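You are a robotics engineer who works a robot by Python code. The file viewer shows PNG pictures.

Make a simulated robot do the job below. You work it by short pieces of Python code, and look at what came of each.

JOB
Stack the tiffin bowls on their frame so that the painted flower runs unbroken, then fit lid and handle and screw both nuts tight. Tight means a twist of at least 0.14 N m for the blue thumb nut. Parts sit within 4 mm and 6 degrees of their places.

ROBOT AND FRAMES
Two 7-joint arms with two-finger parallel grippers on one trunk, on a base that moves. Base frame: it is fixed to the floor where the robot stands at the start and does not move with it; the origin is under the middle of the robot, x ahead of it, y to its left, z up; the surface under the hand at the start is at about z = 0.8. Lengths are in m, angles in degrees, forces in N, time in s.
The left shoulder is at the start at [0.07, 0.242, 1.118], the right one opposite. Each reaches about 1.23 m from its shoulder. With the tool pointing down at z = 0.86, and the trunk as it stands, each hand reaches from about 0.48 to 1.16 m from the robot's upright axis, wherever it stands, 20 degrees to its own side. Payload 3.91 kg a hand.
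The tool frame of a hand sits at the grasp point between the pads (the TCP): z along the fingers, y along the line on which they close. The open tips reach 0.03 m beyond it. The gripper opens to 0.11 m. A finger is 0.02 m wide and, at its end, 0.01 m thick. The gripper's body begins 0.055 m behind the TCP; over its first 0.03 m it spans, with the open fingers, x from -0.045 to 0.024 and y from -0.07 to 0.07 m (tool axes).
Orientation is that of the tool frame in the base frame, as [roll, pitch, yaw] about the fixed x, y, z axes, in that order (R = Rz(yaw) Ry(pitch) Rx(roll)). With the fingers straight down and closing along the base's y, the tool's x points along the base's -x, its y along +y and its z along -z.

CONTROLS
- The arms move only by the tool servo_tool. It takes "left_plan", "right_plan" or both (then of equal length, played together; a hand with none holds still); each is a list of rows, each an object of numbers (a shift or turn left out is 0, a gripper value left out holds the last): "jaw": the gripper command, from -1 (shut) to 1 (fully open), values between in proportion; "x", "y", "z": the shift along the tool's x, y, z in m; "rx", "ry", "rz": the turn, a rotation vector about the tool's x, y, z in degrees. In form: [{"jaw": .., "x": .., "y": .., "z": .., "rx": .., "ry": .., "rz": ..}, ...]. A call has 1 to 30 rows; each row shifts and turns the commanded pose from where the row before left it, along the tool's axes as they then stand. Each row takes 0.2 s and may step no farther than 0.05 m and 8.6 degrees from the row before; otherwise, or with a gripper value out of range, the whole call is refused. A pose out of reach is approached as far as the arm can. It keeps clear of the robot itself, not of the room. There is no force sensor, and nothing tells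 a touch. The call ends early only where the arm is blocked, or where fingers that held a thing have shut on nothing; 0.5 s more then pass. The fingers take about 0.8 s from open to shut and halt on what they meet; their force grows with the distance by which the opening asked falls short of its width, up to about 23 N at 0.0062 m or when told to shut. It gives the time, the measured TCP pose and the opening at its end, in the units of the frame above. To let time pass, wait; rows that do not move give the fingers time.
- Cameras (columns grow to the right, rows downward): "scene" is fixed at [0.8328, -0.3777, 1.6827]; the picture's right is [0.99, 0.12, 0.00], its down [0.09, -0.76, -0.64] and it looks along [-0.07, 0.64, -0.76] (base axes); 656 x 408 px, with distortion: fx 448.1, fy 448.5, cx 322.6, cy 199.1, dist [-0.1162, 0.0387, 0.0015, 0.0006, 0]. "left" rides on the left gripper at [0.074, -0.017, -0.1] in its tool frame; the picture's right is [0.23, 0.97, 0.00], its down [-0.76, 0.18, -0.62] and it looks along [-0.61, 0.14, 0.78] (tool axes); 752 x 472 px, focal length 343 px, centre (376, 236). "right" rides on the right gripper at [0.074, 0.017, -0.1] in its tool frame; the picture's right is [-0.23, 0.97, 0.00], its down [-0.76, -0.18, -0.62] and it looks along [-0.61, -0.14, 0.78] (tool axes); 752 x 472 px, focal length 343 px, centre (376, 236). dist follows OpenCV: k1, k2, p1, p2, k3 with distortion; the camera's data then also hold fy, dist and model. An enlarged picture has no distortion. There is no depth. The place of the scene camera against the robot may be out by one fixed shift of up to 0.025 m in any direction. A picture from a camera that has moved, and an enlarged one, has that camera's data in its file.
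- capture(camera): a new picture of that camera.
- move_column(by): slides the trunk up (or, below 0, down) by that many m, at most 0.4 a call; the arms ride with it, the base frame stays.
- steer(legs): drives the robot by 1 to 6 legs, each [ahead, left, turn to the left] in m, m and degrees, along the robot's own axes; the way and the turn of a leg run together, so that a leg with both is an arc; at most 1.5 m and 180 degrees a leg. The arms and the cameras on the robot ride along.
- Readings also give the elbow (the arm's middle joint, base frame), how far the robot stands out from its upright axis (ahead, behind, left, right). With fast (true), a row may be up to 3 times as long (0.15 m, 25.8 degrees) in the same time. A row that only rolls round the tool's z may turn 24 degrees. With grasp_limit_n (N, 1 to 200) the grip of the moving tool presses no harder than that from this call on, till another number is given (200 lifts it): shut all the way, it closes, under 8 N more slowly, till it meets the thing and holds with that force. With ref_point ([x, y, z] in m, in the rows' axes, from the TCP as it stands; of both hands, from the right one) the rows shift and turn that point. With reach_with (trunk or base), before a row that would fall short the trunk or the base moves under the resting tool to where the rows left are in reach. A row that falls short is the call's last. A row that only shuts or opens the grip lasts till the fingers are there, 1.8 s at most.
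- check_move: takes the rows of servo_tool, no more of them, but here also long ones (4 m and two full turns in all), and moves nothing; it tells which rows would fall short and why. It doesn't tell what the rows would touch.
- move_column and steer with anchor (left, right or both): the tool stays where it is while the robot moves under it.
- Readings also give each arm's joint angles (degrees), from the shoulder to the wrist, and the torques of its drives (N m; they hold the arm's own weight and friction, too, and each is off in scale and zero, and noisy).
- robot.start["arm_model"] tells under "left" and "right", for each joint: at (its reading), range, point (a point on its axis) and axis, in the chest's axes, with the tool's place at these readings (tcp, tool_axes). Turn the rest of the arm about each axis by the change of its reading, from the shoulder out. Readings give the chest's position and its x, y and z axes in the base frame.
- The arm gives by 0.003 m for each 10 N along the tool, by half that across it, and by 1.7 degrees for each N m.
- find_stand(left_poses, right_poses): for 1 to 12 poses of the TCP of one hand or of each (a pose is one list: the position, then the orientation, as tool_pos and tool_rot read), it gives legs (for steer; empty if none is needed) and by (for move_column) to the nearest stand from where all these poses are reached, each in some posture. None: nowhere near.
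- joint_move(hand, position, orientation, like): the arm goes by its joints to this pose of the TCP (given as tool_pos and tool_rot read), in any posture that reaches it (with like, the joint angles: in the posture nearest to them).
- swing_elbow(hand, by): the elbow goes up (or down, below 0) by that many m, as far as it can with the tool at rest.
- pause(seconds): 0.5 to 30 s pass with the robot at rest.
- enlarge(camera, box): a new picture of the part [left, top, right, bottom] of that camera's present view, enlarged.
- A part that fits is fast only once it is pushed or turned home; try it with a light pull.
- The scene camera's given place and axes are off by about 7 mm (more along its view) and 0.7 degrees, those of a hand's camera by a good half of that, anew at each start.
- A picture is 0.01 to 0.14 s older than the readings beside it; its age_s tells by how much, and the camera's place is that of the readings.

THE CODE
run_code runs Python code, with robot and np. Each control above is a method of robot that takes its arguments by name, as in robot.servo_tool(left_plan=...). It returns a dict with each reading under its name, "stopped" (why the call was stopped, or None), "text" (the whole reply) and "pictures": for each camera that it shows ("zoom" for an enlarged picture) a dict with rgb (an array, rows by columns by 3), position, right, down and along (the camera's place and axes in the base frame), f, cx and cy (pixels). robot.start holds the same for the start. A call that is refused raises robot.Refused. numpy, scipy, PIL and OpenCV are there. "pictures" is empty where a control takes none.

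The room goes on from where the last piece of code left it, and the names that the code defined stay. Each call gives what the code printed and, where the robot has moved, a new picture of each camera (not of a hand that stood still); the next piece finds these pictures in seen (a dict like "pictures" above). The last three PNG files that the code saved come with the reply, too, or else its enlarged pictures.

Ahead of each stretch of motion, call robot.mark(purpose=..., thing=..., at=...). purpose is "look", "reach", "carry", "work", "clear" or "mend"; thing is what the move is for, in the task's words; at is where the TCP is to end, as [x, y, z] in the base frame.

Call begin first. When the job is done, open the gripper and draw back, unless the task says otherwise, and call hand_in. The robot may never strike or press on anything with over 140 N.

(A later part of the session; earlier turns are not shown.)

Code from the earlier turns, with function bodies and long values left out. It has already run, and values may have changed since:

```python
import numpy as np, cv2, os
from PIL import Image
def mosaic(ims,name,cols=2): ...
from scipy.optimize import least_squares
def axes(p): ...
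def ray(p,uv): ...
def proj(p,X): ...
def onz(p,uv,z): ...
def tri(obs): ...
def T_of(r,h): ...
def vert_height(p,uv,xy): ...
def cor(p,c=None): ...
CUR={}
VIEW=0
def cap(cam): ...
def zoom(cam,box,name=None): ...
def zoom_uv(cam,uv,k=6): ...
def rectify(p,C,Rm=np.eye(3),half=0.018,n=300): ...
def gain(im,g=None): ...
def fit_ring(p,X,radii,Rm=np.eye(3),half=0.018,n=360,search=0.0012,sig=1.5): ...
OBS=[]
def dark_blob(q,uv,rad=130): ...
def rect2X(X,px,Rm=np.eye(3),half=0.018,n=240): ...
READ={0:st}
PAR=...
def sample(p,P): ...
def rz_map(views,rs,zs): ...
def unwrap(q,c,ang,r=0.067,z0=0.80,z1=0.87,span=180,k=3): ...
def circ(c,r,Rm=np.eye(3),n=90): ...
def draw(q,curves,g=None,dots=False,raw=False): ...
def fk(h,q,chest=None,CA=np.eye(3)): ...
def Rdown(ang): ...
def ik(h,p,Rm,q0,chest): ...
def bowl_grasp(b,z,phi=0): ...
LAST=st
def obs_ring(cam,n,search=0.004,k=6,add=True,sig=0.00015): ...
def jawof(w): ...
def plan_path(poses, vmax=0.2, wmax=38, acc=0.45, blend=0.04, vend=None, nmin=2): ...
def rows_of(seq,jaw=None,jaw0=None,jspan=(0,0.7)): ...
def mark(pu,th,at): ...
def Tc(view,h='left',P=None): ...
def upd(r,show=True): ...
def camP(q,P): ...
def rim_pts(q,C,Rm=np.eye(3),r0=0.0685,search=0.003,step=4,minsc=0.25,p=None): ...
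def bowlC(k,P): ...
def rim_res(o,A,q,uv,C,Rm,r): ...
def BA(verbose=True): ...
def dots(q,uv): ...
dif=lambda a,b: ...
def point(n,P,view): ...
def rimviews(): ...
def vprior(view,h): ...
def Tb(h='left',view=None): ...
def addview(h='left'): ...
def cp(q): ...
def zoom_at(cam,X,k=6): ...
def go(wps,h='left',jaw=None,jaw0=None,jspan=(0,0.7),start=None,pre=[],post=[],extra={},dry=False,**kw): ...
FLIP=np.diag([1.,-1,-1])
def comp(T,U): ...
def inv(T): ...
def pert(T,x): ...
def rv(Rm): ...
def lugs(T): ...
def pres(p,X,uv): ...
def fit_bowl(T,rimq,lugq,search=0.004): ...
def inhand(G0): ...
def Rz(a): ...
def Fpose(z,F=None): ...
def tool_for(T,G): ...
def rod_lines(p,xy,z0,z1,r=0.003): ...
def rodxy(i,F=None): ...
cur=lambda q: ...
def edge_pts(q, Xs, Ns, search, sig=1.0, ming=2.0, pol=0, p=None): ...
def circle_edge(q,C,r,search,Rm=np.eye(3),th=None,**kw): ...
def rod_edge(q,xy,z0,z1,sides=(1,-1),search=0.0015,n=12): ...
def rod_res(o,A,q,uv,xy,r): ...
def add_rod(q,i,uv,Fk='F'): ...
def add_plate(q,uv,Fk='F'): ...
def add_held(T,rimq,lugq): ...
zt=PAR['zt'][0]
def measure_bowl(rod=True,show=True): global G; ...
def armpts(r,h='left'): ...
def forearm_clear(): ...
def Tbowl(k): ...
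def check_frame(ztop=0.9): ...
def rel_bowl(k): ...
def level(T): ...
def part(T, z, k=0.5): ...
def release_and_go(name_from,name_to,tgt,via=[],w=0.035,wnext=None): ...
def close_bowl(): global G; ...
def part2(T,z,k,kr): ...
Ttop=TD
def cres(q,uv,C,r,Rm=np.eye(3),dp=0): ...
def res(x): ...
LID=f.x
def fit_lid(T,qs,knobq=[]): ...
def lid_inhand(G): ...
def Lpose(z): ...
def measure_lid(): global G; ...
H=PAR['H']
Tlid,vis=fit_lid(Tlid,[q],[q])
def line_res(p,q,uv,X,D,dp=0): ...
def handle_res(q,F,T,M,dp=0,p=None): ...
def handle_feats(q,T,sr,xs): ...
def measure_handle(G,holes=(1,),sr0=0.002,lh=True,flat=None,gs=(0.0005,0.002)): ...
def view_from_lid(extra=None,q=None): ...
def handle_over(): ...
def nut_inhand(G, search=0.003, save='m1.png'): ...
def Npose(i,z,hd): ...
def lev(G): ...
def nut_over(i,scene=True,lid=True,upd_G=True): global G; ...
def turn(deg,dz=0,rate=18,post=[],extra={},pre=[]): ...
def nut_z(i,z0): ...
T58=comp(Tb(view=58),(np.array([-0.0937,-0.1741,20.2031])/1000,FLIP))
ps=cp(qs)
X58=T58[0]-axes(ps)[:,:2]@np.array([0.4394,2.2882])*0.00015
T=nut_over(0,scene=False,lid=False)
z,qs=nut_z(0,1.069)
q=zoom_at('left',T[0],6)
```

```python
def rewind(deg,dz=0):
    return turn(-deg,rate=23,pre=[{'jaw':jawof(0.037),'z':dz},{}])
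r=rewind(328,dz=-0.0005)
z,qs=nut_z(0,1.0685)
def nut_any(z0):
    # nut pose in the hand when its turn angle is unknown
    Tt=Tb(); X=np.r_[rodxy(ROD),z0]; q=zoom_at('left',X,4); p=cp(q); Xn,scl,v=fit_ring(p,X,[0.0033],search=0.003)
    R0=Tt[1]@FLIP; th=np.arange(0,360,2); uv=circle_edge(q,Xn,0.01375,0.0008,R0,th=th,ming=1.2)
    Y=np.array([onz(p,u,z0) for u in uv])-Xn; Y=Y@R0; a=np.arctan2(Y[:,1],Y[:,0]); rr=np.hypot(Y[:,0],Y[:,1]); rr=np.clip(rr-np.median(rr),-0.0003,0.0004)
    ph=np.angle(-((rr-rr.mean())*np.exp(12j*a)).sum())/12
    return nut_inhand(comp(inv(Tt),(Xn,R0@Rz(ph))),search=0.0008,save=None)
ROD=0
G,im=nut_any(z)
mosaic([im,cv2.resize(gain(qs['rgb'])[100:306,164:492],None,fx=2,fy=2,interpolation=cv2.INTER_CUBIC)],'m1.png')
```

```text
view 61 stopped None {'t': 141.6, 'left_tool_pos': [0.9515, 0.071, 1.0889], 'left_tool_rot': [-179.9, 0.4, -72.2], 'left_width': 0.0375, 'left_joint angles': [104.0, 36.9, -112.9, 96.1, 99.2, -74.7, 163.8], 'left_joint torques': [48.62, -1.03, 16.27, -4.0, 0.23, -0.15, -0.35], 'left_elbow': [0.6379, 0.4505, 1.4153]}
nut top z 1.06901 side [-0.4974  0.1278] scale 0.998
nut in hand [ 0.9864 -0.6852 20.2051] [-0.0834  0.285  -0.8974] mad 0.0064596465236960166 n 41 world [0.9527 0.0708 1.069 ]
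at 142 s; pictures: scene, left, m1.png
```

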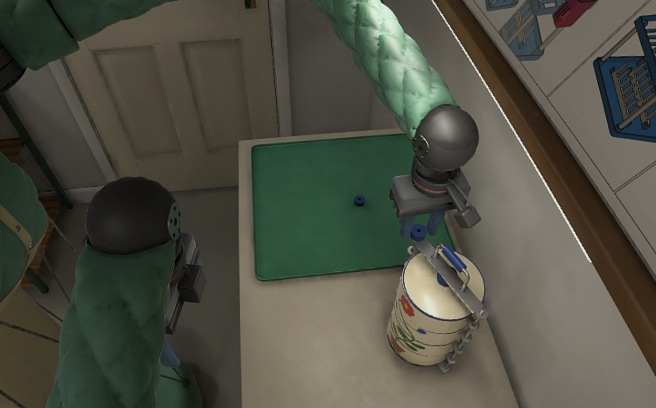

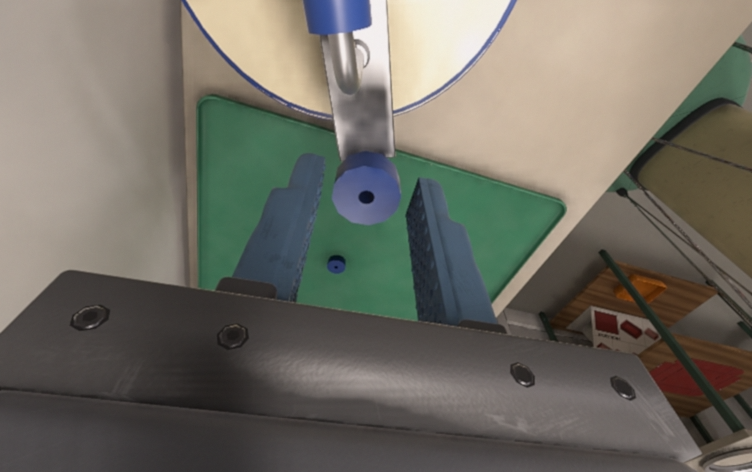

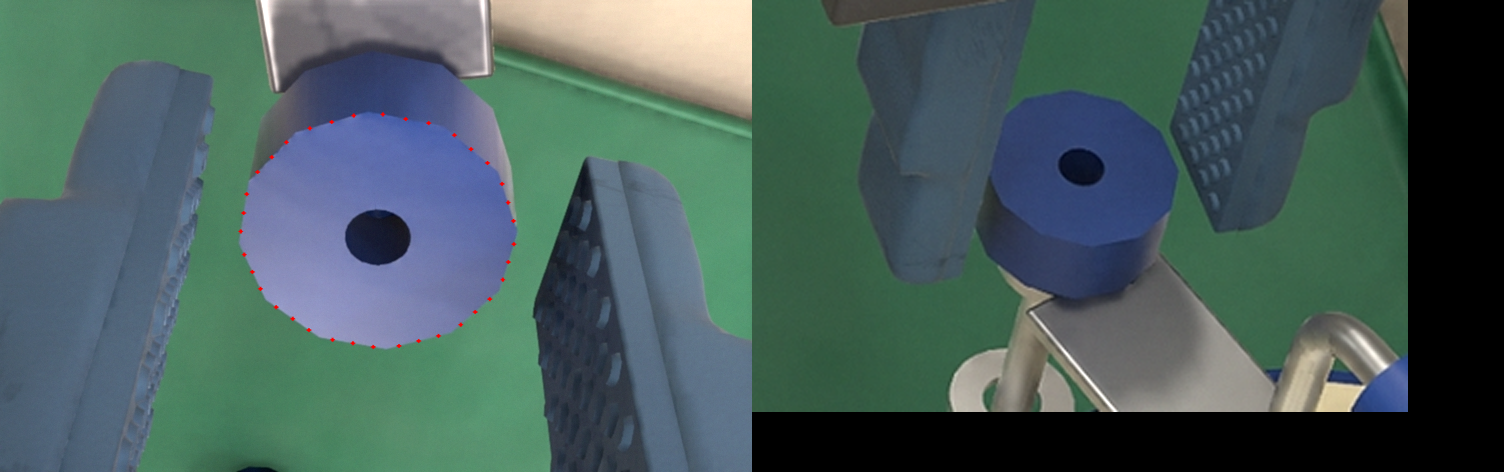

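```python
addview()
uv=proj(cp(CUR['left']),circ(Tlid[0],0.07)); 
ps=cp(qs); uvh=proj(ps,fit_ring(ps,np.r_[rodxy(0),z],[0.0033],search=0.002)[0])[0]
im=view_from_lid(lambda P:pres(ps,comp(Tc(VIEW,'left',P),G)[0],uvh)/0.00015,zoom('left',[170,0,530,130]))
print(comp(Tb(),G)[0],rodxy(0))
ql=zoom('left',[305,120,430,199]); qs=zoom_at('scene',np.r_[rodxy(0),1.06])
crop=cv2.resize(gain(qs['rgb'],2.2)[130:287,240:428],None,fx=4,fy=4,interpolation=cv2.INTER_CUBIC)
mosaic([gain(ql['rgb']),crop],'m1.png')
```

```text
n 24 corr [ 0.3054 -0.1594 -0.436  -0.0644 -0.2162  0.1486] lid mad 0.10255824159710604 extra [1.6205 2.6443]
[0.953  0.0707 1.0685] [0.9532 0.0706]
at 142 s; pictures: m1.png
```

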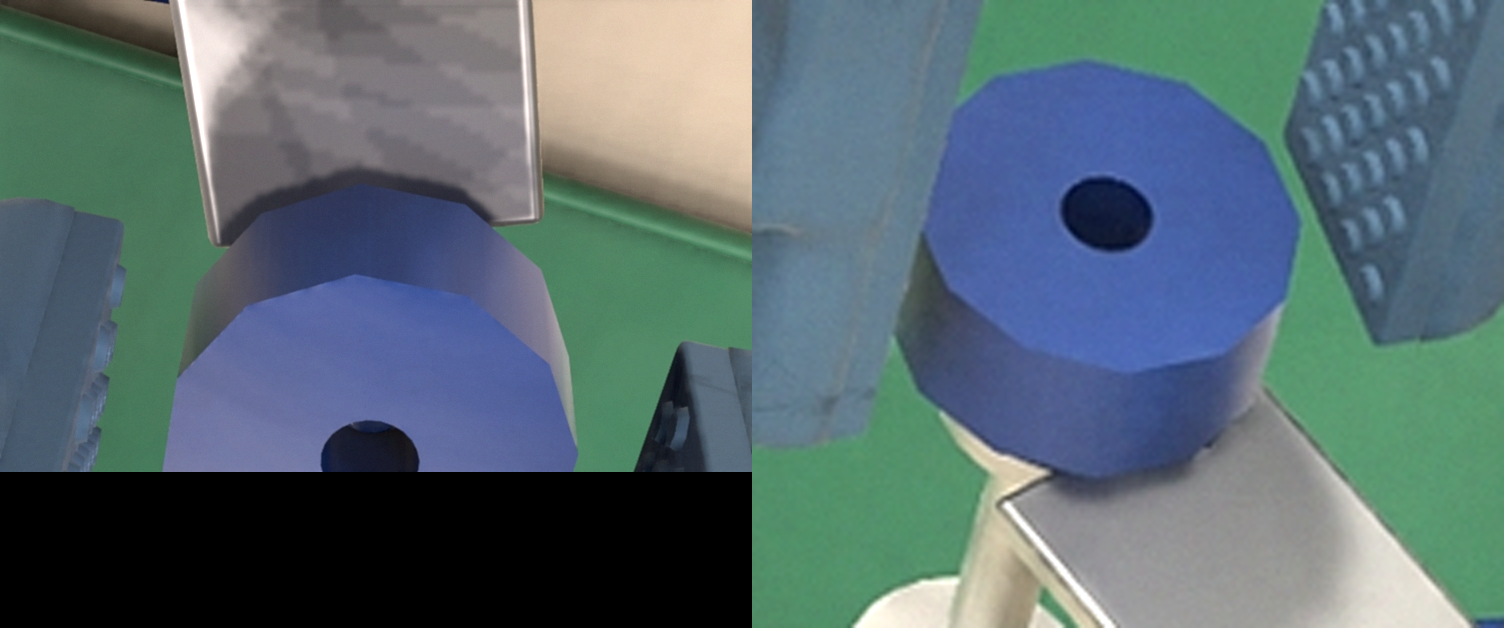

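```python
c=cp(ql); ps=cp(qs); sc2=lambda u,v:((u-752+0.5)/4-0.5+240,(v+0.5)/4-0.5+130)
Tn=comp(Tb(),G)
top=onz(c,(357,275),Tn[0][2]); bot=vert_height(c,(361,183),top[:2]); print('left: nut height',top[2]-bot[2],bot-top)
top=onz(ps,sc2(1128,372),z); bot=vert_height(ps,sc2(1100,477),top[:2]); print('scene: nut height',top[2]-bot[2],bot-top)
for zz in (1.050,1.051,1.052,1.053,1.054):
    a=onz(c,(214,246),zz); b=onz(c,(542,220),zz); s=onz(ps,sc2(998,503),zz)
    print(zz,'width',np.linalg.norm(a-b),'left-scene',(b-s)*1000)
# the same width as measured on the tray
qq=OBS[-1][1]; print(OBS[-1][0],qq['cam'],qq['view'])
Image.fromarray(gain(rectify(cp(qq),point('H-',PAR,0),Rz(H[2]),n=720))).save('m1.png')
```

```text
left: nut height 0.013218869456223414 [ 0.0001  0.0001 -0.0132]
scene: nut height 0.012985624233307291 [ 0.0002 -0.0001 -0.013 ]
1.05 width 0.023677020721750146 left-scene [-0.5966 -0.8764  0.    ]
1.051 width 0.023501589744033248 left-scene [-0.1135 -0.5506  0.    ]
1.052 width 0.023326158766316232 left-scene [ 0.3697 -0.2249  0.    ]
1.053 width 0.023150727788599338 left-scene [0.8528 0.1009 0.    ]
1.054 width 0.022975296810882326 left-scene [1.3359 0.4266 0.    ]
H- left 44
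at 142 s; pictures: m1.png
```

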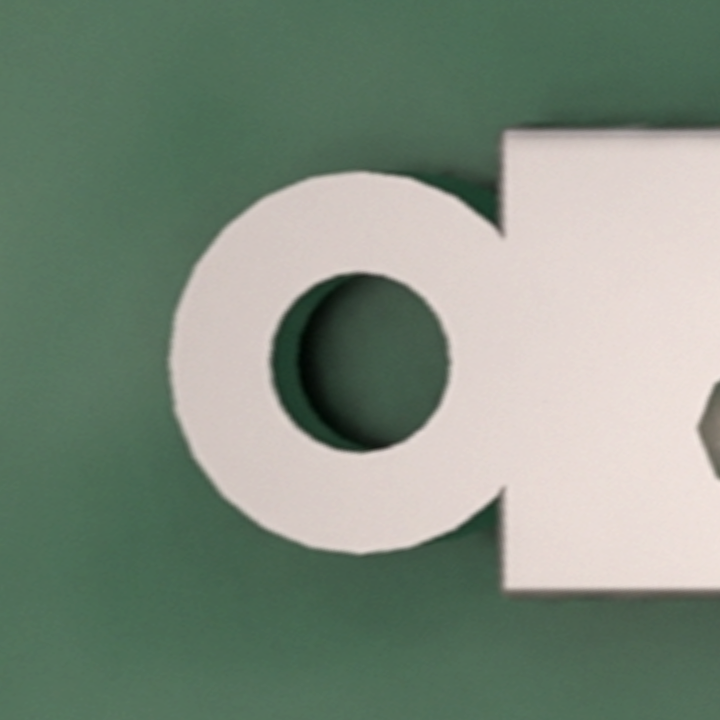

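```python
def stroke(deg,kx=0.7,dz=None,rate=22):
    dz=deg/360*0.001 if dz is None else dz
    cx=float(np.clip(kx*G[0][0],-0.001,0.001)); cy=float(np.clip(kx*(G[0][1]+0.00017),-0.001,0.001)); cz=float(np.clip(0.7*(G[0][2]-0.020),-0.001,0.001))
    return turn(deg,dz=dz,rate=rate,pre=[{'x':cx,'y':cy,'z':cz,'jaw':jawof(0.032)},{'jaw':-1}])
def status(z0):
    global G
    z,qs=nut_z(ROD,z0); G,im=nut_any(z)
    mosaic([im,cv2.resize(gain(qs['rgb'])[100:306,164:492],None,fx=2,fy=2,interpolation=cv2.INTER_CUBIC)],'m1.png'); return z
r=stroke(328)
G,im=nut_any(z-0.001)
if not r['stopped'] and abs(r['left_joint torques'][6]+0.28)<0.25:
    r=rewind(329); z=status(z-0.001)
```

```text
view 62 stopped None {'t': 146.2, 'left_tool_pos': [0.9514, 0.0732, 1.0869], 'left_tool_rot': [-179.6, 0.3, -40.0], 'left_width': 0.0265, 'left_joint angles': [96.6, 38.7, -102.6, 96.0, 93.6, -81.1, -163.4], 'left_joint torques': [46.81, -3.31, 17.11, -2.0, 0.34, 0.78, -0.35], 'left_elbow': [0.6396, 0.46, 1.362]}
nut in hand [ 1.1239 -0.1836 20.4432] [-0.1232  0.1962 -1.0829] mad 0.010489971840235701 n 41 world [0.9529 0.0726 1.0671]
view 63 stopped None {'t': 150.7, 'left_tool_pos': [0.9524, 0.0712, 1.0872], 'left_tool_rot': [-179.8, 0.1, -71.1], 'left_width': 0.0372, 'left_joint angles': [103.7, 36.9, -112.7, 96.0, 99.1, -74.5, 164.8], 'left_joint torques': [49.8, -0.08, 17.05, -4.72, 0.39, -0.15, -0.36], 'left_elbow': [0.6365, 0.4494, 1.4133]}
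nut top z 1.07014 side [-0.5871  0.1507] scale 1.001
nut in hand [-1.1767 -0.8763 19.4288] [-0.009   0.0923 -1.8642] mad 0.006423574582579625 n 41 world [0.953  0.0727 1.0677]
at 151 s; pictures: scene, m1.png
```

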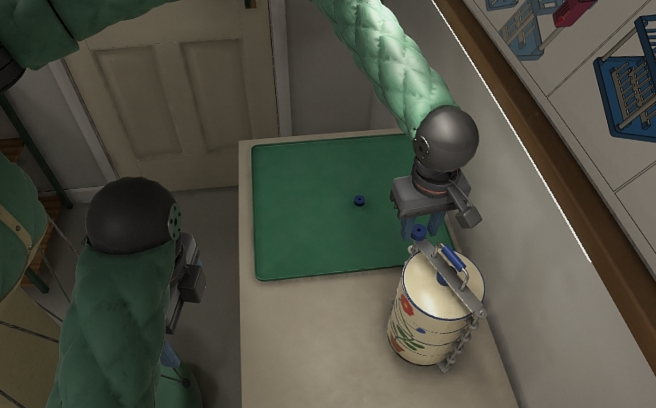

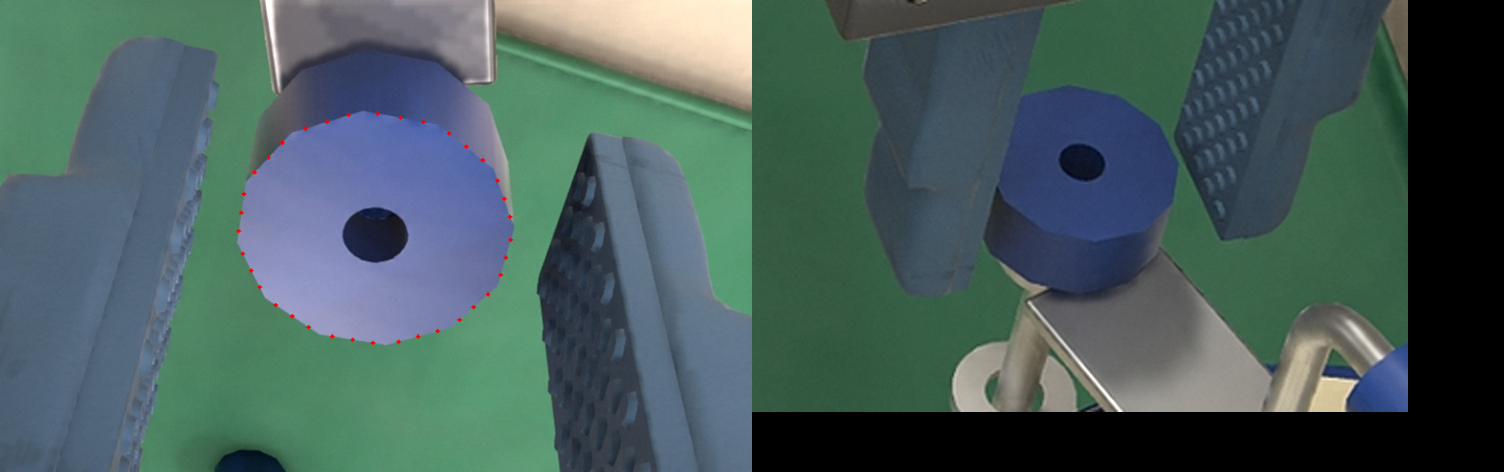

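```python
F0=PAR['F'].copy(); Tlid0=Tlid; Ttop0=Ttop; DF=np.zeros(3)
def mv(X,d):
    c=np.r_[F0[:2],0]; return c+np.r_[d[:2],0]+Rz(d[2])@(np.array(X)-c)
def update_frame(tip=True,search=0.003):
    global DF,Tlid,Ttop
    ob=[];vis=[]
    feats=[(lugs(Ttop0)[0],[0.0095],0.018,0.0003),(lugs(Ttop0)[1],[0.0095],0.018,0.0003)]+([(np.r_[rodxy(1,F0),zt],[0.002],0.008,0.0001)] if tip else [])
    for X0,rad,half,s in feats:
        X=mv(X0,DF); q=zoom_at('scene',X); p=cp(q); Xn,scl,v=fit_ring(p,X,rad,half=half,search=search); ob.append((X0,Xn,s)); vis.append(v)
    q=zoom_at('scene',Tlid[0],4.5); uv=circle_edge(q,Tlid[0],LID[3],0.003,pol=-1,ming=10)
    f=least_squares(lambda d:np.concatenate([(mv(X0,d)-Xn)[:2]/s for X0,Xn,s in ob]+[cres(q,uv,mv(Tlid0[0],d),LID[3])/0.0006]),DF,loss='soft_l1',x_scale=0.001)
    f=least_squares(lambda d:np.concatenate([(mv(X0,d)-Xn)[:2]/s for X0,Xn,s in ob]+[cres(q,uv,mv(Tlid0[0],d),LID[3])/0.0006]),f.x,loss='cauchy',x_scale=0.001)
    DF=f.x; PAR['F']=F0+DF; Tlid=(mv(Tlid0[0],DF),Tlid0[1]); Ttop=(mv(Ttop0[0],DF),Rz(DF[2])@Ttop0[1])
    print('frame shift mm',DF[:2]*1000,'deg',np.degrees(DF[2]),'res',f.fun[:2*len(ob)],'lid mad',np.median(np.abs(f.fun[2*len(ob):]))*0.6)
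    return np.hstack(vis)
v=update_frame(); Image.fromarray(v).save('m2.png')
z=status(1.068)
try: print(robot.check_move(left_plan=[{'rz':22}]*3,ref_point=[-0.0012,0,0.02])['text'])
except Exception as e: print(e)
```

```text
frame shift mm [-0.6237  1.4461] deg -0.6942826143279748 res [-0.9813  0.8045 -0.8938  0.7904  0.321  -1.9093] lid mad 0.06219208635616092
nut top z 1.06761 side [-0.281   0.0722] scale 0.989
nut in hand [-1.1664 -0.8776 19.4111] [-0.0195  0.1136 -1.8335] mad 0.005035733953996992 n 41 world [0.953  0.0727 1.0677]
every row is in reach
at 151 s; pictures: scene, m2.png, m1.png
```

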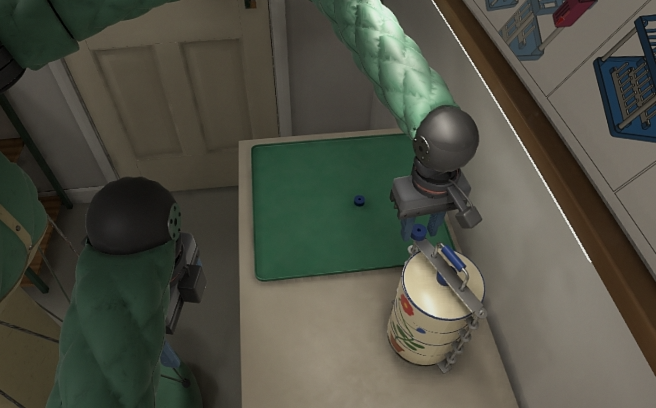

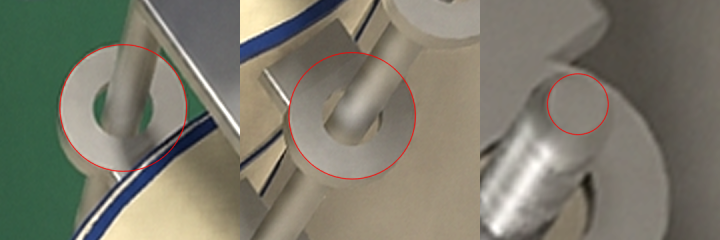

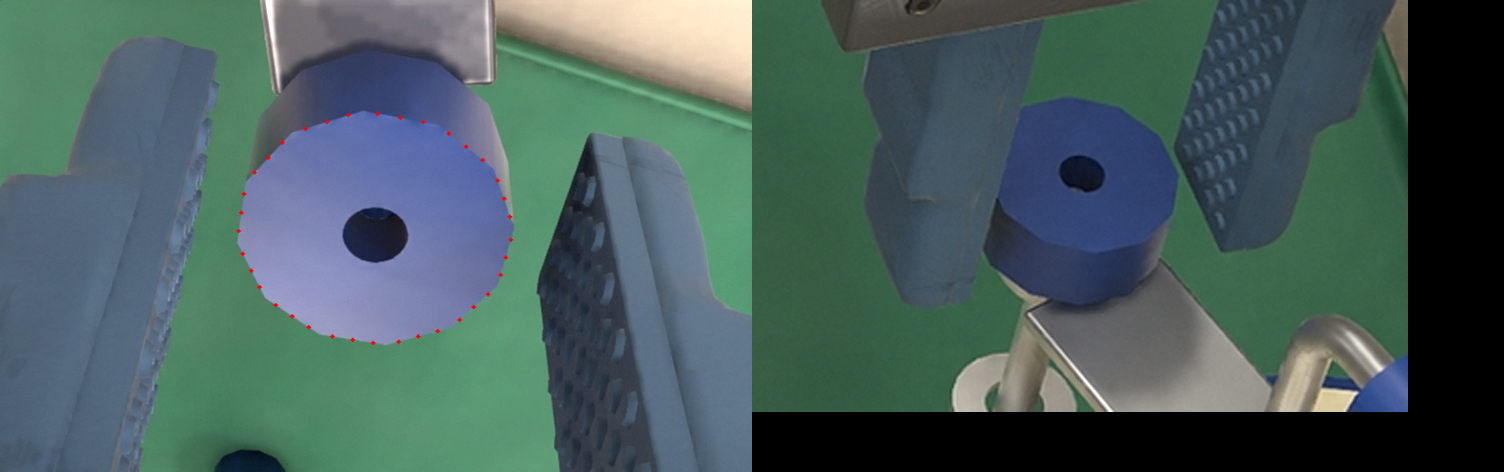

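```python
def grip(z,kx=0.7):
    global G
    cx=float(np.clip(kx*G[0][0],-0.0012,0.0012)); cy=float(np.clip(kx*(G[0][1]+0.00017),-0.0012,0.0012)); cz=float(np.clip(0.6*(G[0][2]-0.0202),-0.001,0.001))
    upd(robot.servo_tool(left_plan=[{'x':cx,'y':cy,'z':cz,'jaw':jawof(0.033)},{'jaw':-1}]))
    G,im=nut_any(z)
def refp(): return {'ref_point':[round(float(G[0][0]),5),0.0,0.02]}
def rewind(deg,ref):
    return turn(-deg,rate=23,pre=[{'jaw':jawof(0.037)}],extra=ref)
grip(z); ref=refp()
r=turn(329,dz=0.001,rate=22,extra=ref)
G,im=nut_any(z-0.001); update_frame()
if not r['stopped'] and abs(r['left_joint torques'][6]+0.28)<0.2:
    r=rewind(329,ref); update_frame(); z=status(z-0.001)
```

```text
view 64 stopped None {'t': 151.4, 'left_tool_pos': [0.9529, 0.0722, 1.0883], 'left_tool_rot': [180.0, 0.2, -71.1], 'left_width': 0.0263, 'left_joint angles': [103.7, 37.0, -112.7, 95.9, 99.3, -74.6, 164.6], 'left_joint torques': [48.85, 0.15, 16.41, -6.85, 0.15, -0.23, -0.35], 'left_elbow': [0.6365, 0.4494, 1.4133]}
nut in hand [-0.835  -0.1591 20.228 ] [ 0.1686  0.0863 -1.7916] mad 0.0080140324427002 n 41 world [0.9533 0.0727 1.0679]
view 65 stopped None {'t': 155.2, 'left_tool_pos': [0.9532, 0.0719, 1.0877], 'left_tool_rot': [180.0, 0.1, -39.9], 'left_width': 0.0263, 'left_joint angles': [96.6, 38.7, -102.7, 95.8, 93.8, -80.7, -163.4], 'left_joint torques': [47.44, -1.26, 17.9, -2.88, 0.43, 0.32, -0.29], 'left_elbow': [0.6347, 0.4592, 1.3632]}
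nut in hand [-0.7043 -0.1789 20.0501] [ 0.0243  0.3516 -1.3027] mad 0.016554108846104226 n 41 world [0.9532 0.073  1.0676]
frame shift mm [-0.9573  1.9111] deg -0.6268030706852465 res [-0.6952  0.411  -0.5639  0.8402  0.195  -2.6445] lid mad 0.053151161955478095
view 66 stopped None {'t': 160.4, 'left_tool_pos': [0.9543, 0.0702, 1.0877], 'left_tool_rot': [-179.9, 0.3, -71.2], 'left_width': 0.0373, 'left_joint angles': [103.6, 36.8, -112.6, 95.7, 99.1, -74.7, 164.6], 'left_joint torques': [47.68, -1.35, 15.68, -4.63, 0.4, -0.24, -0.23], 'left_elbow': [0.6343, 0.4483, 1.4104]}
frame shift mm [-0.9656  1.9187] deg -0.73937175886785 res [-0.5663  0.6921 -1.1647  0.6321  0.2768 -2.6962] lid mad 0.05507795463907672
nut top z 1.06659 side [-0.2351  0.0602] scale 1.001
nut in hand [-2.8774  0.6321 20.6731] [ 0.0072  0.1992 -3.0163] mad 0.00694631246420975 n 41 world [0.9523 0.0732 1.0674]
at 160 s; pictures: scene, m1.png
```

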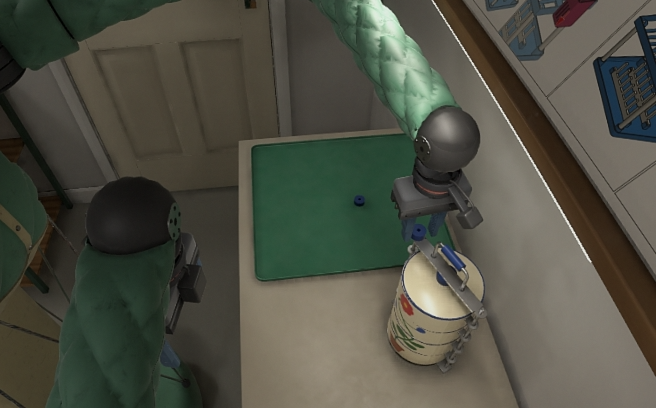

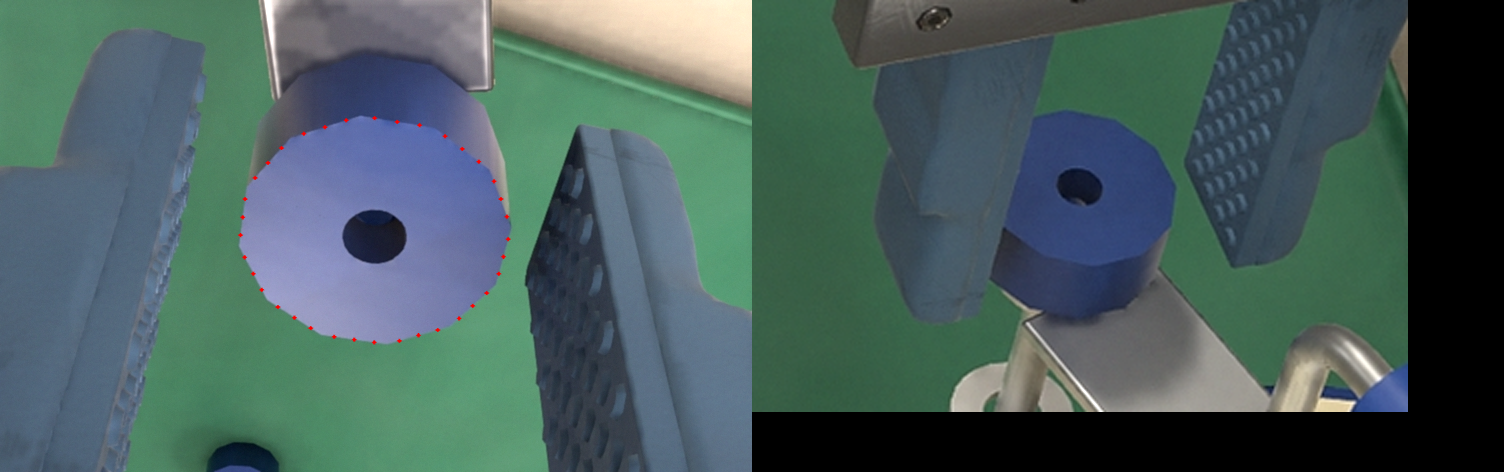

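```python
def grip(z,kx=0.85,lim=11):
    global G
    cx=float(np.clip(kx*G[0][0],-0.003,0.003)); cy=float(np.clip(kx*(G[0][1]+0.00017),-0.003,0.003)); cz=float(np.clip(0.6*(G[0][2]-0.0202),-0.001,0.001))
    upd(robot.servo_tool(left_plan=[{'x':cx,'y':cy,'z':cz,'jaw':jawof(0.033)},{},{'jaw':-1}],grasp_limit_n=lim))
    G,im=nut_any(z)
grip(z); ref=refp()
r=turn(200,dz=0.0006,rate=22,extra=ref)
G,im=nut_any(z-0.001); update_frame(); z=status(z-0.0006)
```

```text
view 67 stopped None {'t': 161.9, 'left_tool_pos': [0.9523, 0.0723, 1.0878], 'left_tool_rot': [-179.9, 0.2, -71.2], 'left_width': 0.0264, 'left_joint angles': [103.6, 37.2, -112.6, 96.1, 98.9, -74.7, 164.6], 'left_joint torques': [49.53, -1.42, 17.71, -6.29, 0.06, -0.19, -0.41], 'left_elbow': [0.6348, 0.4523, 1.4084]}
nut in hand [ 0.3061 -0.1736 20.3671] [-0.0461  0.1197 -2.7986] mad 0.011245851051345719 n 41 world [0.9532 0.0729 1.0679]
view 68 stopped None {'t': 164.7, 'left_tool_pos': [0.952, 0.0723, 1.0873], 'left_tool_rot': [179.6, 0.0, 88.7], 'left_width': 0.0264, 'left_joint angles': [98.9, 38.6, -105.8, 96.3, 95.1, -78.7, -34.8], 'left_joint torques': [47.17, -1.16, 15.52, -2.35, 0.9, -0.27, -0.44], 'left_elbow': [0.6359, 0.4629, 1.3793]}
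nut in hand [ 0.2083 -0.0954 20.656 ] [ 0.4452 -0.0767 -2.387 ] mad 0.013192317228866851 n 41 world [0.9525 0.073  1.0664]
frame shift mm [-1.0998  2.0259] deg -0.6724443881177399 res [-0.4353  0.8316 -1.2627  0.5043  0.3016 -2.9833] lid mad 0.054430404318843446
nut top z 1.06596 side [-0.2979  0.0761] scale 0.996
nut in hand [ 0.2752 -0.103  20.546 ] [ 0.4212  0.0232 -2.2569] mad 0.017266700370792767 n 41 world [0.9525 0.0731 1.0665]
at 165 s; pictures: scene, left, m1.png
```

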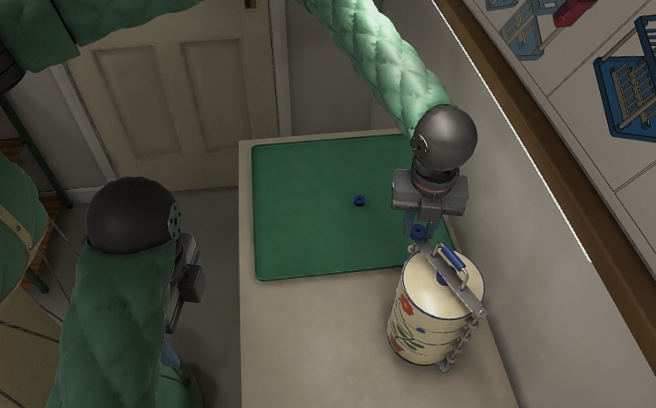

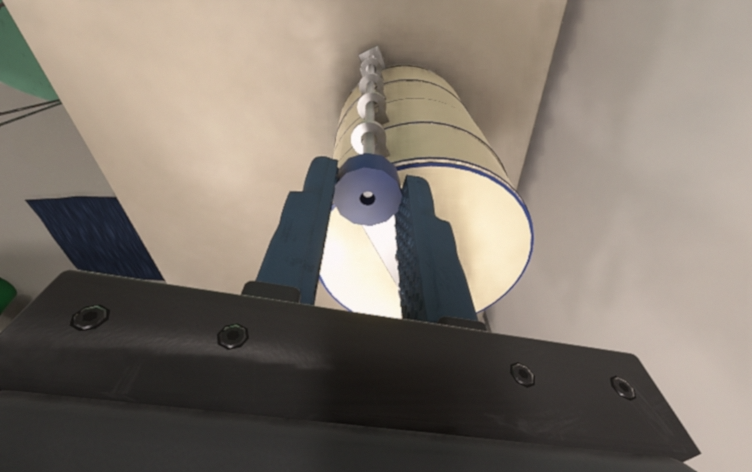

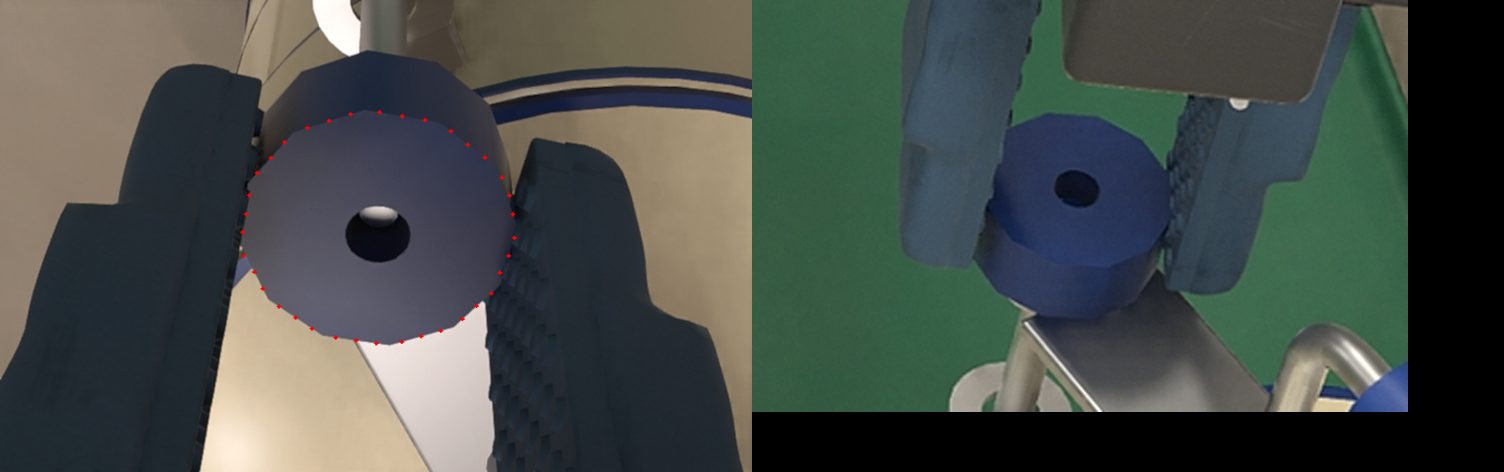

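```python
a0=rv(G[1]@FLIP)[2]
r=turn(129,dz=0.0004,rate=22,extra=ref)
G,im=nut_any(z-0.0004); update_frame()
if not r['stopped'] and abs(r['left_joint torques'][6]+0.3)<0.2 and abs(rv(G[1]@FLIP)[2]-a0)<1.5 and abs(DF[2])<0.03:
    r=rewind(329,ref); update_frame(); z=status(z-0.0004)
```

```text
view 69 stopped None {'t': 166.8, 'left_tool_pos': [0.9516, 0.0735, 1.086], 'left_tool_rot': [-180.0, -0.3, -40.2], 'left_width': 0.0264, 'left_joint angles': [96.0, 39.2, -101.9, 96.4, 93.1, -81.0, -163.5], 'left_joint torques': [48.38, 2.96, 18.48, -4.03, 0.12, -0.19, -0.27], 'left_elbow': [0.632, 0.4653, 1.3571]}
nut in hand [ 0.206  -0.1476 20.7609] [-0.0841 -0.3031 -2.0754] mad 0.009112515114793189 n 41 world [0.9513 0.0736 1.0658]
frame shift mm [-1.3694  2.2051] deg -0.25392820265280536 res [-0.4409  0.421  -1.0848  0.6162  0.2386 -3.2276] lid mad 0.061781171354372
view 70 stopped None {'t': 171.4, 'left_tool_pos': [0.9521, 0.0744, 1.0869], 'left_tool_rot': [-179.8, 0.1, -71.1], 'left_width': 0.0368, 'left_joint angles': [103.8, 37.1, -113.0, 96.1, 99.0, -74.3, 164.7], 'left_joint torques': [48.52, 0.32, 16.2, -4.0, 0.36, 0.12, -0.35], 'left_elbow': [0.6374, 0.4516, 1.4118]}
frame shift mm [-1.3859  2.1906] deg -0.27043237112641266 res [-0.2964  0.6562 -1.1297  0.5823  0.3737 -2.5354] lid mad 0.05896289298640278
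nut top z 1.06575 side [-0.2115  0.0537] scale 0.998
nut in hand [ 0.48    1.1031 19.9889] [-0.0588  0.0243 -3.1925] mad 0.008572727462092393 n 41 world [0.9521 0.0734 1.0671]
at 171 s; pictures: scene, left, m1.png
```

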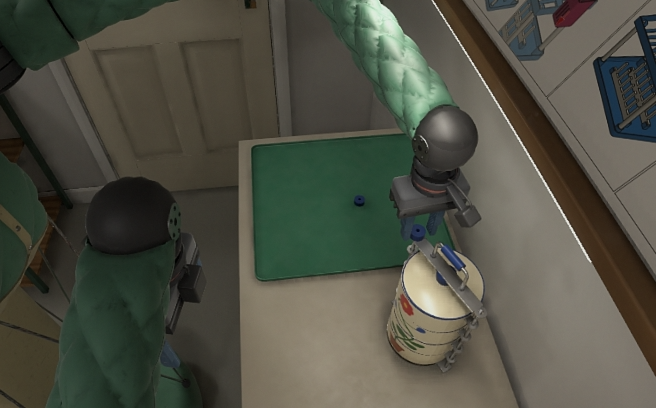

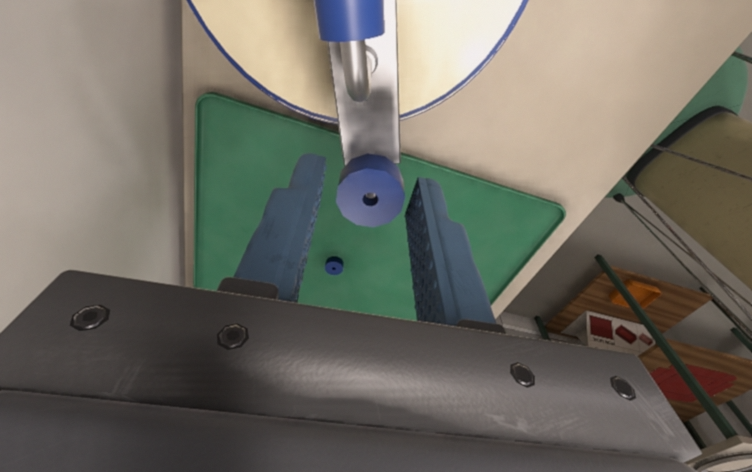

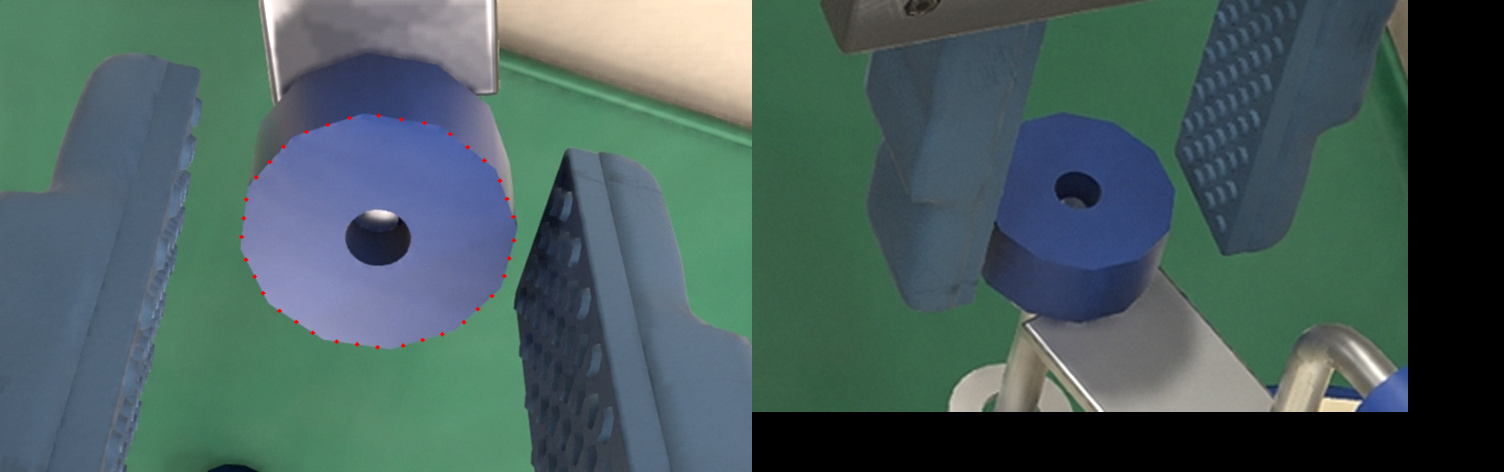

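```python
def far_eye(i=1):
    X=np.r_[rodxy(i),1.0515]; q=zoom_at('scene',X); p=cp(q); Xn,scl,v=fit_ring(p,X+[0,-0.0005,0],[0.0045,0.0095],search=0.003)
    Xt,_,_=fit_ring(p,np.r_[rodxy(i),zt],[0.002],half=0.008,search=0.001)
    print('far eye - tip',(Xn-Xt)[:2]*1000); return (Xn-Xt)[:2]
e0=far_eye()
grip(z); ref=refp(); a0=rv(G[1]@FLIP)[2]; d0=DF[2]; tot=0
for stp in (80,50,50,50,50,49):
    r=turn(stp,dz=stp/360*0.001,rate=22,extra=ref); tot+=stp; z-=stp/360*0.001
    G,im=nut_any(z); update_frame(); e=far_eye()
    sl=rv(G[1]@FLIP)[2]-a0; print('total',tot,'slip',round(sl,2),'j7',r['left_joint torques'][6])
    if r['stopped'] or abs(r['left_joint torques'][6]+0.32)>0.2 or abs(sl)>1.5 or abs(DF[2]-d0)>0.025 or np.linalg.norm(e-e0)>0.0005: break
mosaic([im],'m1.png',1)
```

```text
far eye - tip [ 0.0375 -1.2819]
view 71 stopped None {'t': 172.7, 'left_tool_pos': [0.9508, 0.0729, 1.0871], 'left_tool_rot': [180.0, 0.0, -71.2], 'left_width': 0.0266, 'left_joint angles': [103.7, 37.2, -112.9, 96.2, 99.2, -74.5, 164.6], 'left_joint torques': [47.58, -0.95, 16.21, -5.62, 0.14, -0.11, -0.29], 'left_elbow': [0.6347, 0.451, 1.4119]}
nut in hand [ 0.2823 -0.1591 20.7961] [ 0.0912 -0.0404 -3.0311] mad 0.014989330631050289 n 41 world [0.9513 0.0732 1.0667]
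view 72 stopped None {'t': 174.3, 'left_tool_pos': [0.9511, 0.0733, 1.0869], 'left_tool_rot': [-180.0, 0.2, -151.4], 'left_width': 0.0266, 'left_joint angles': [101.3, 37.9, -109.5, 96.2, 97.0, -76.4, 84.8], 'left_joint torques': [47.41, -1.25, 16.87, -5.09, 0.27, 0.36, -0.34], 'left_elbow': [0.631, 0.452, 1.396]}
nut in hand [ 0.0379 -0.0776 21.1838] [ 0.0715 -0.0013 -2.5235] mad 0.012293273253709616 n 41 world [0.9516 0.0735 1.0654]
frame shift mm [-1.5303  2.5688] deg -0.17294924175112386 res [-0.7857  0.2286 -0.7944  0.896   0.2279 -2.0437] lid mad 0.05380657843945258
far eye - tip [-0.7373 -1.6106]
total 80 slip 0.51 j7 -0.34
at 174 s; pictures: scene, left, m1.png
```

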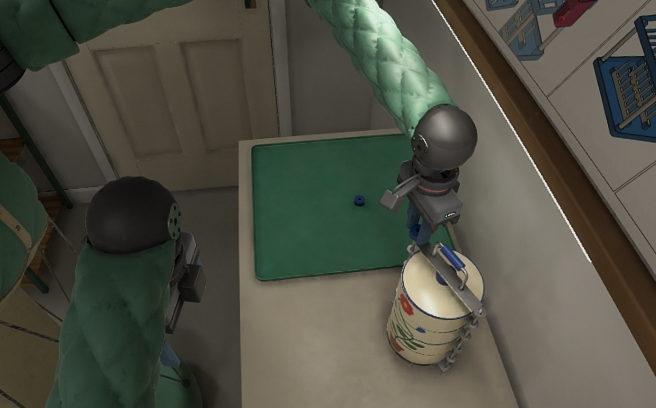

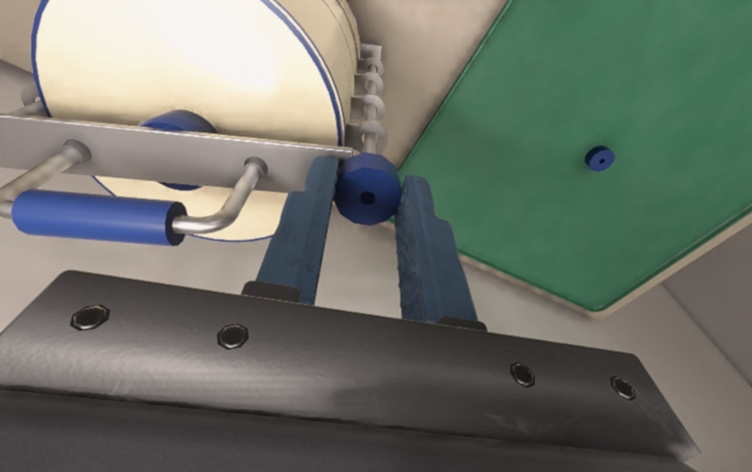

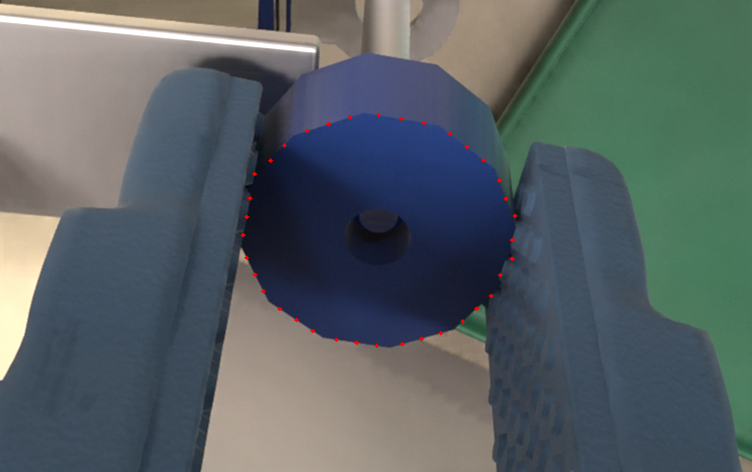

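```python
e0=e
for stp in (40,40,40,40,45,44):
    r=turn(stp,dz=stp/360*0.001,rate=22,extra=ref); tot+=stp; z-=stp/360*0.001
    G,im=nut_any(z); v=update_frame(); e=far_eye()
    sl=rv(G[1]@FLIP)[2]-a0; print('total',tot,'slip',round(sl,2),'j7',r['left_joint torques'][6])
    if r['stopped'] or abs(r['left_joint torques'][6]+0.32)>0.2 or abs(sl)>2 or abs(DF[2]-d0)>0.025 or np.linalg.norm(e-e0)>0.001: break
mosaic([im,v],'m1.png',2)
```

```text
view 73 stopped None {'t': 175.6, 'left_tool_pos': [0.9513, 0.0733, 1.0868], 'left_tool_rot': [179.9, -0.1, 168.9], 'left_width': 0.0266, 'left_joint angles': [99.9, 38.2, -107.5, 96.0, 96.2, -77.9, 45.2], 'left_joint torques': [46.98, -1.38, 16.73, -3.84, 0.16, 0.29, -0.38], 'left_elbow': [0.6348, 0.4617, 1.3859]}
nut in hand [ 0.1417 -0.1012 21.0803] [ 0.2252 -0.0564 -2.4645] mad 0.013375807631409165 n 41 world [0.9517 0.0736 1.0654]
frame shift mm [-1.5059  2.5331] deg -0.21483056037422438 res [-0.6559  0.2133 -0.8806  0.7803  0.1828 -2.724 ] lid mad 0.051887813731270334
far eye - tip [-0.7107 -1.608 ]
total 120 slip 0.57 j7 -0.38
view 74 stopped None {'t': 176.7, 'left_tool_pos': [0.9516, 0.0723, 1.085], 'left_tool_rot': [179.8, 0.1, 128.9], 'left_width': 0.0271, 'left_joint angles': [99.2, 38.4, -106.5, 96.2, 95.5, -78.3, 5.4], 'left_joint torques': [47.82, -1.56, 18.49, -2.12, 0.78, 0.18, -0.42], 'left_elbow': [0.6363, 0.4592, 1.3787]}
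nut in hand [ 1.0061 -0.1329 20.7743] [ 0.3253 -0.0753 -6.1643] mad 0.011825600598784276 n 41 world [0.9516 0.0727 1.0648]
frame shift mm [-1.6588  2.5275] deg -0.14509540369465398 res [-1.1371  0.0264 -0.7293  1.1798  0.2379 -1.3263] lid mad 0.055235698045441595
far eye - tip [-0.7454 -1.486 ]
total 160 slip -3.13 j7 -0.42
at 177 s; pictures: scene, left, m1.png
```

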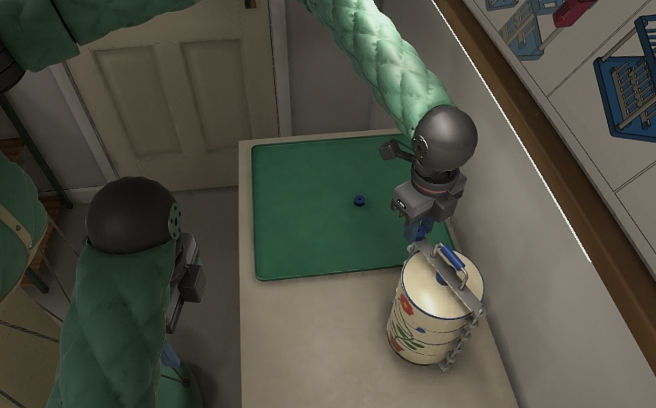

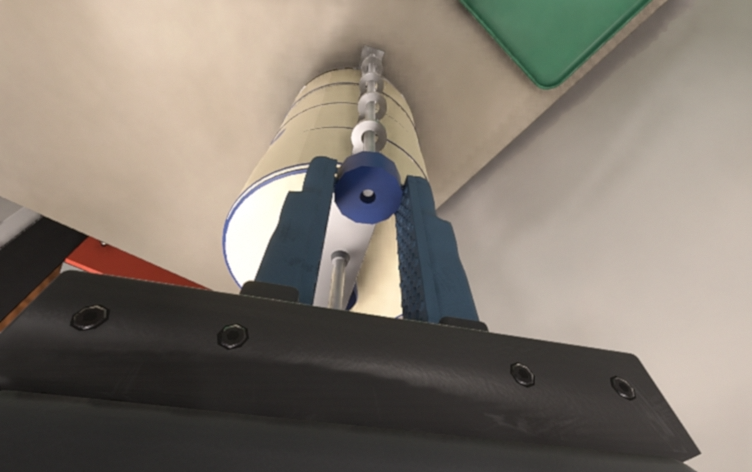

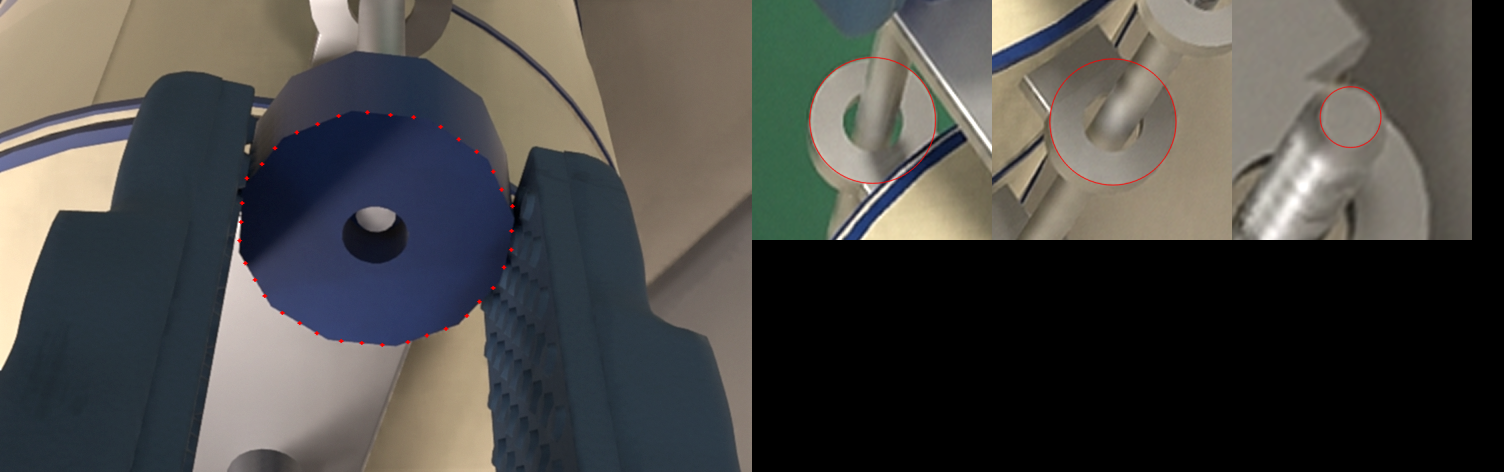

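```python
tq=np.array([READ[v]['left_joint torques'][6] for v in range(0,74)]); print('baseline',tq.mean(),tq.std())
def torque(n=5):
    o=[LAST['left_joint torques'][6]]
    for i in range(n-1): o.append(robot.pause(seconds=0.5)['left_joint torques'][6])
    print('j7',o,'twist',round(tq.mean()-np.mean(o),3)); return tq.mean()-np.mean(o)
torque(6)
```

```text
baseline -0.31675675675675674 0.07361529123079584
j7 [-0.42, -0.52, -0.46, -0.61, -0.49, -0.48] twist 0.18
at 179 s; pictures: scene
```

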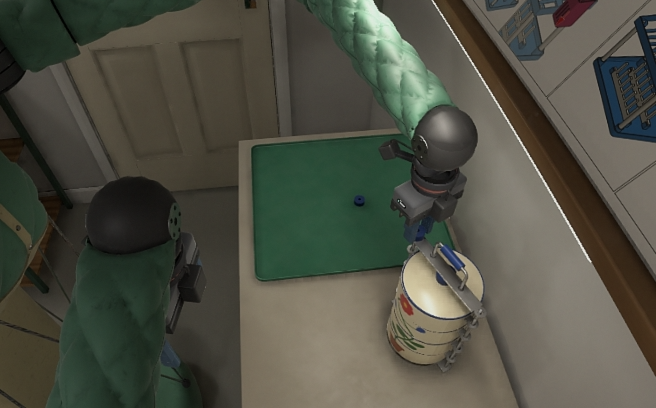

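```python
a1=rv(G[1]@FLIP)[2]; ref=refp()
r=turn(12,rate=4,extra={**ref,'grasp_limit_n':19},pre=[{'jaw':-1}])
G,im=nut_any(z); v=update_frame(); e=far_eye(); print('slip',rv(G[1]@FLIP)[2]-a1)
torque(5); mosaic([im,v],'m1.png',2)
```

```text
view 75 stopped None {'t': 180.7, 'left_tool_pos': [0.9518, 0.0719, 1.0865], 'left_tool_rot': [179.8, -0.1, 117.2], 'left_width': 0.0269, 'left_joint angles': [98.6, 38.5, -105.6, 96.3, 95.0, -78.9, -6.2], 'left_joint torques': [47.55, -1.67, 16.92, -1.52, 0.98, 0.08, -0.33], 'left_elbow': [0.6371, 0.463, 1.3763]}
nut in hand [ 0.8811 -0.0767 20.4368] [  0.0669   0.1104 -11.0185] mad 0.014705289018653032 n 41 world [0.9515 0.0732 1.0656]
frame shift mm [-1.8236  2.3998] deg -0.09866299641483474 res [-1.2503  0.2747 -0.8542  0.9031  0.3097 -1.4277] lid mad 0.052079956759633346
far eye - tip [-0.7275 -1.502 ]
slip -4.8541835963395314
j7 [-0.33, -0.51, -0.52, -0.55, -0.44] twist 0.153
at 183 s; pictures: scene, left, m1.png
```

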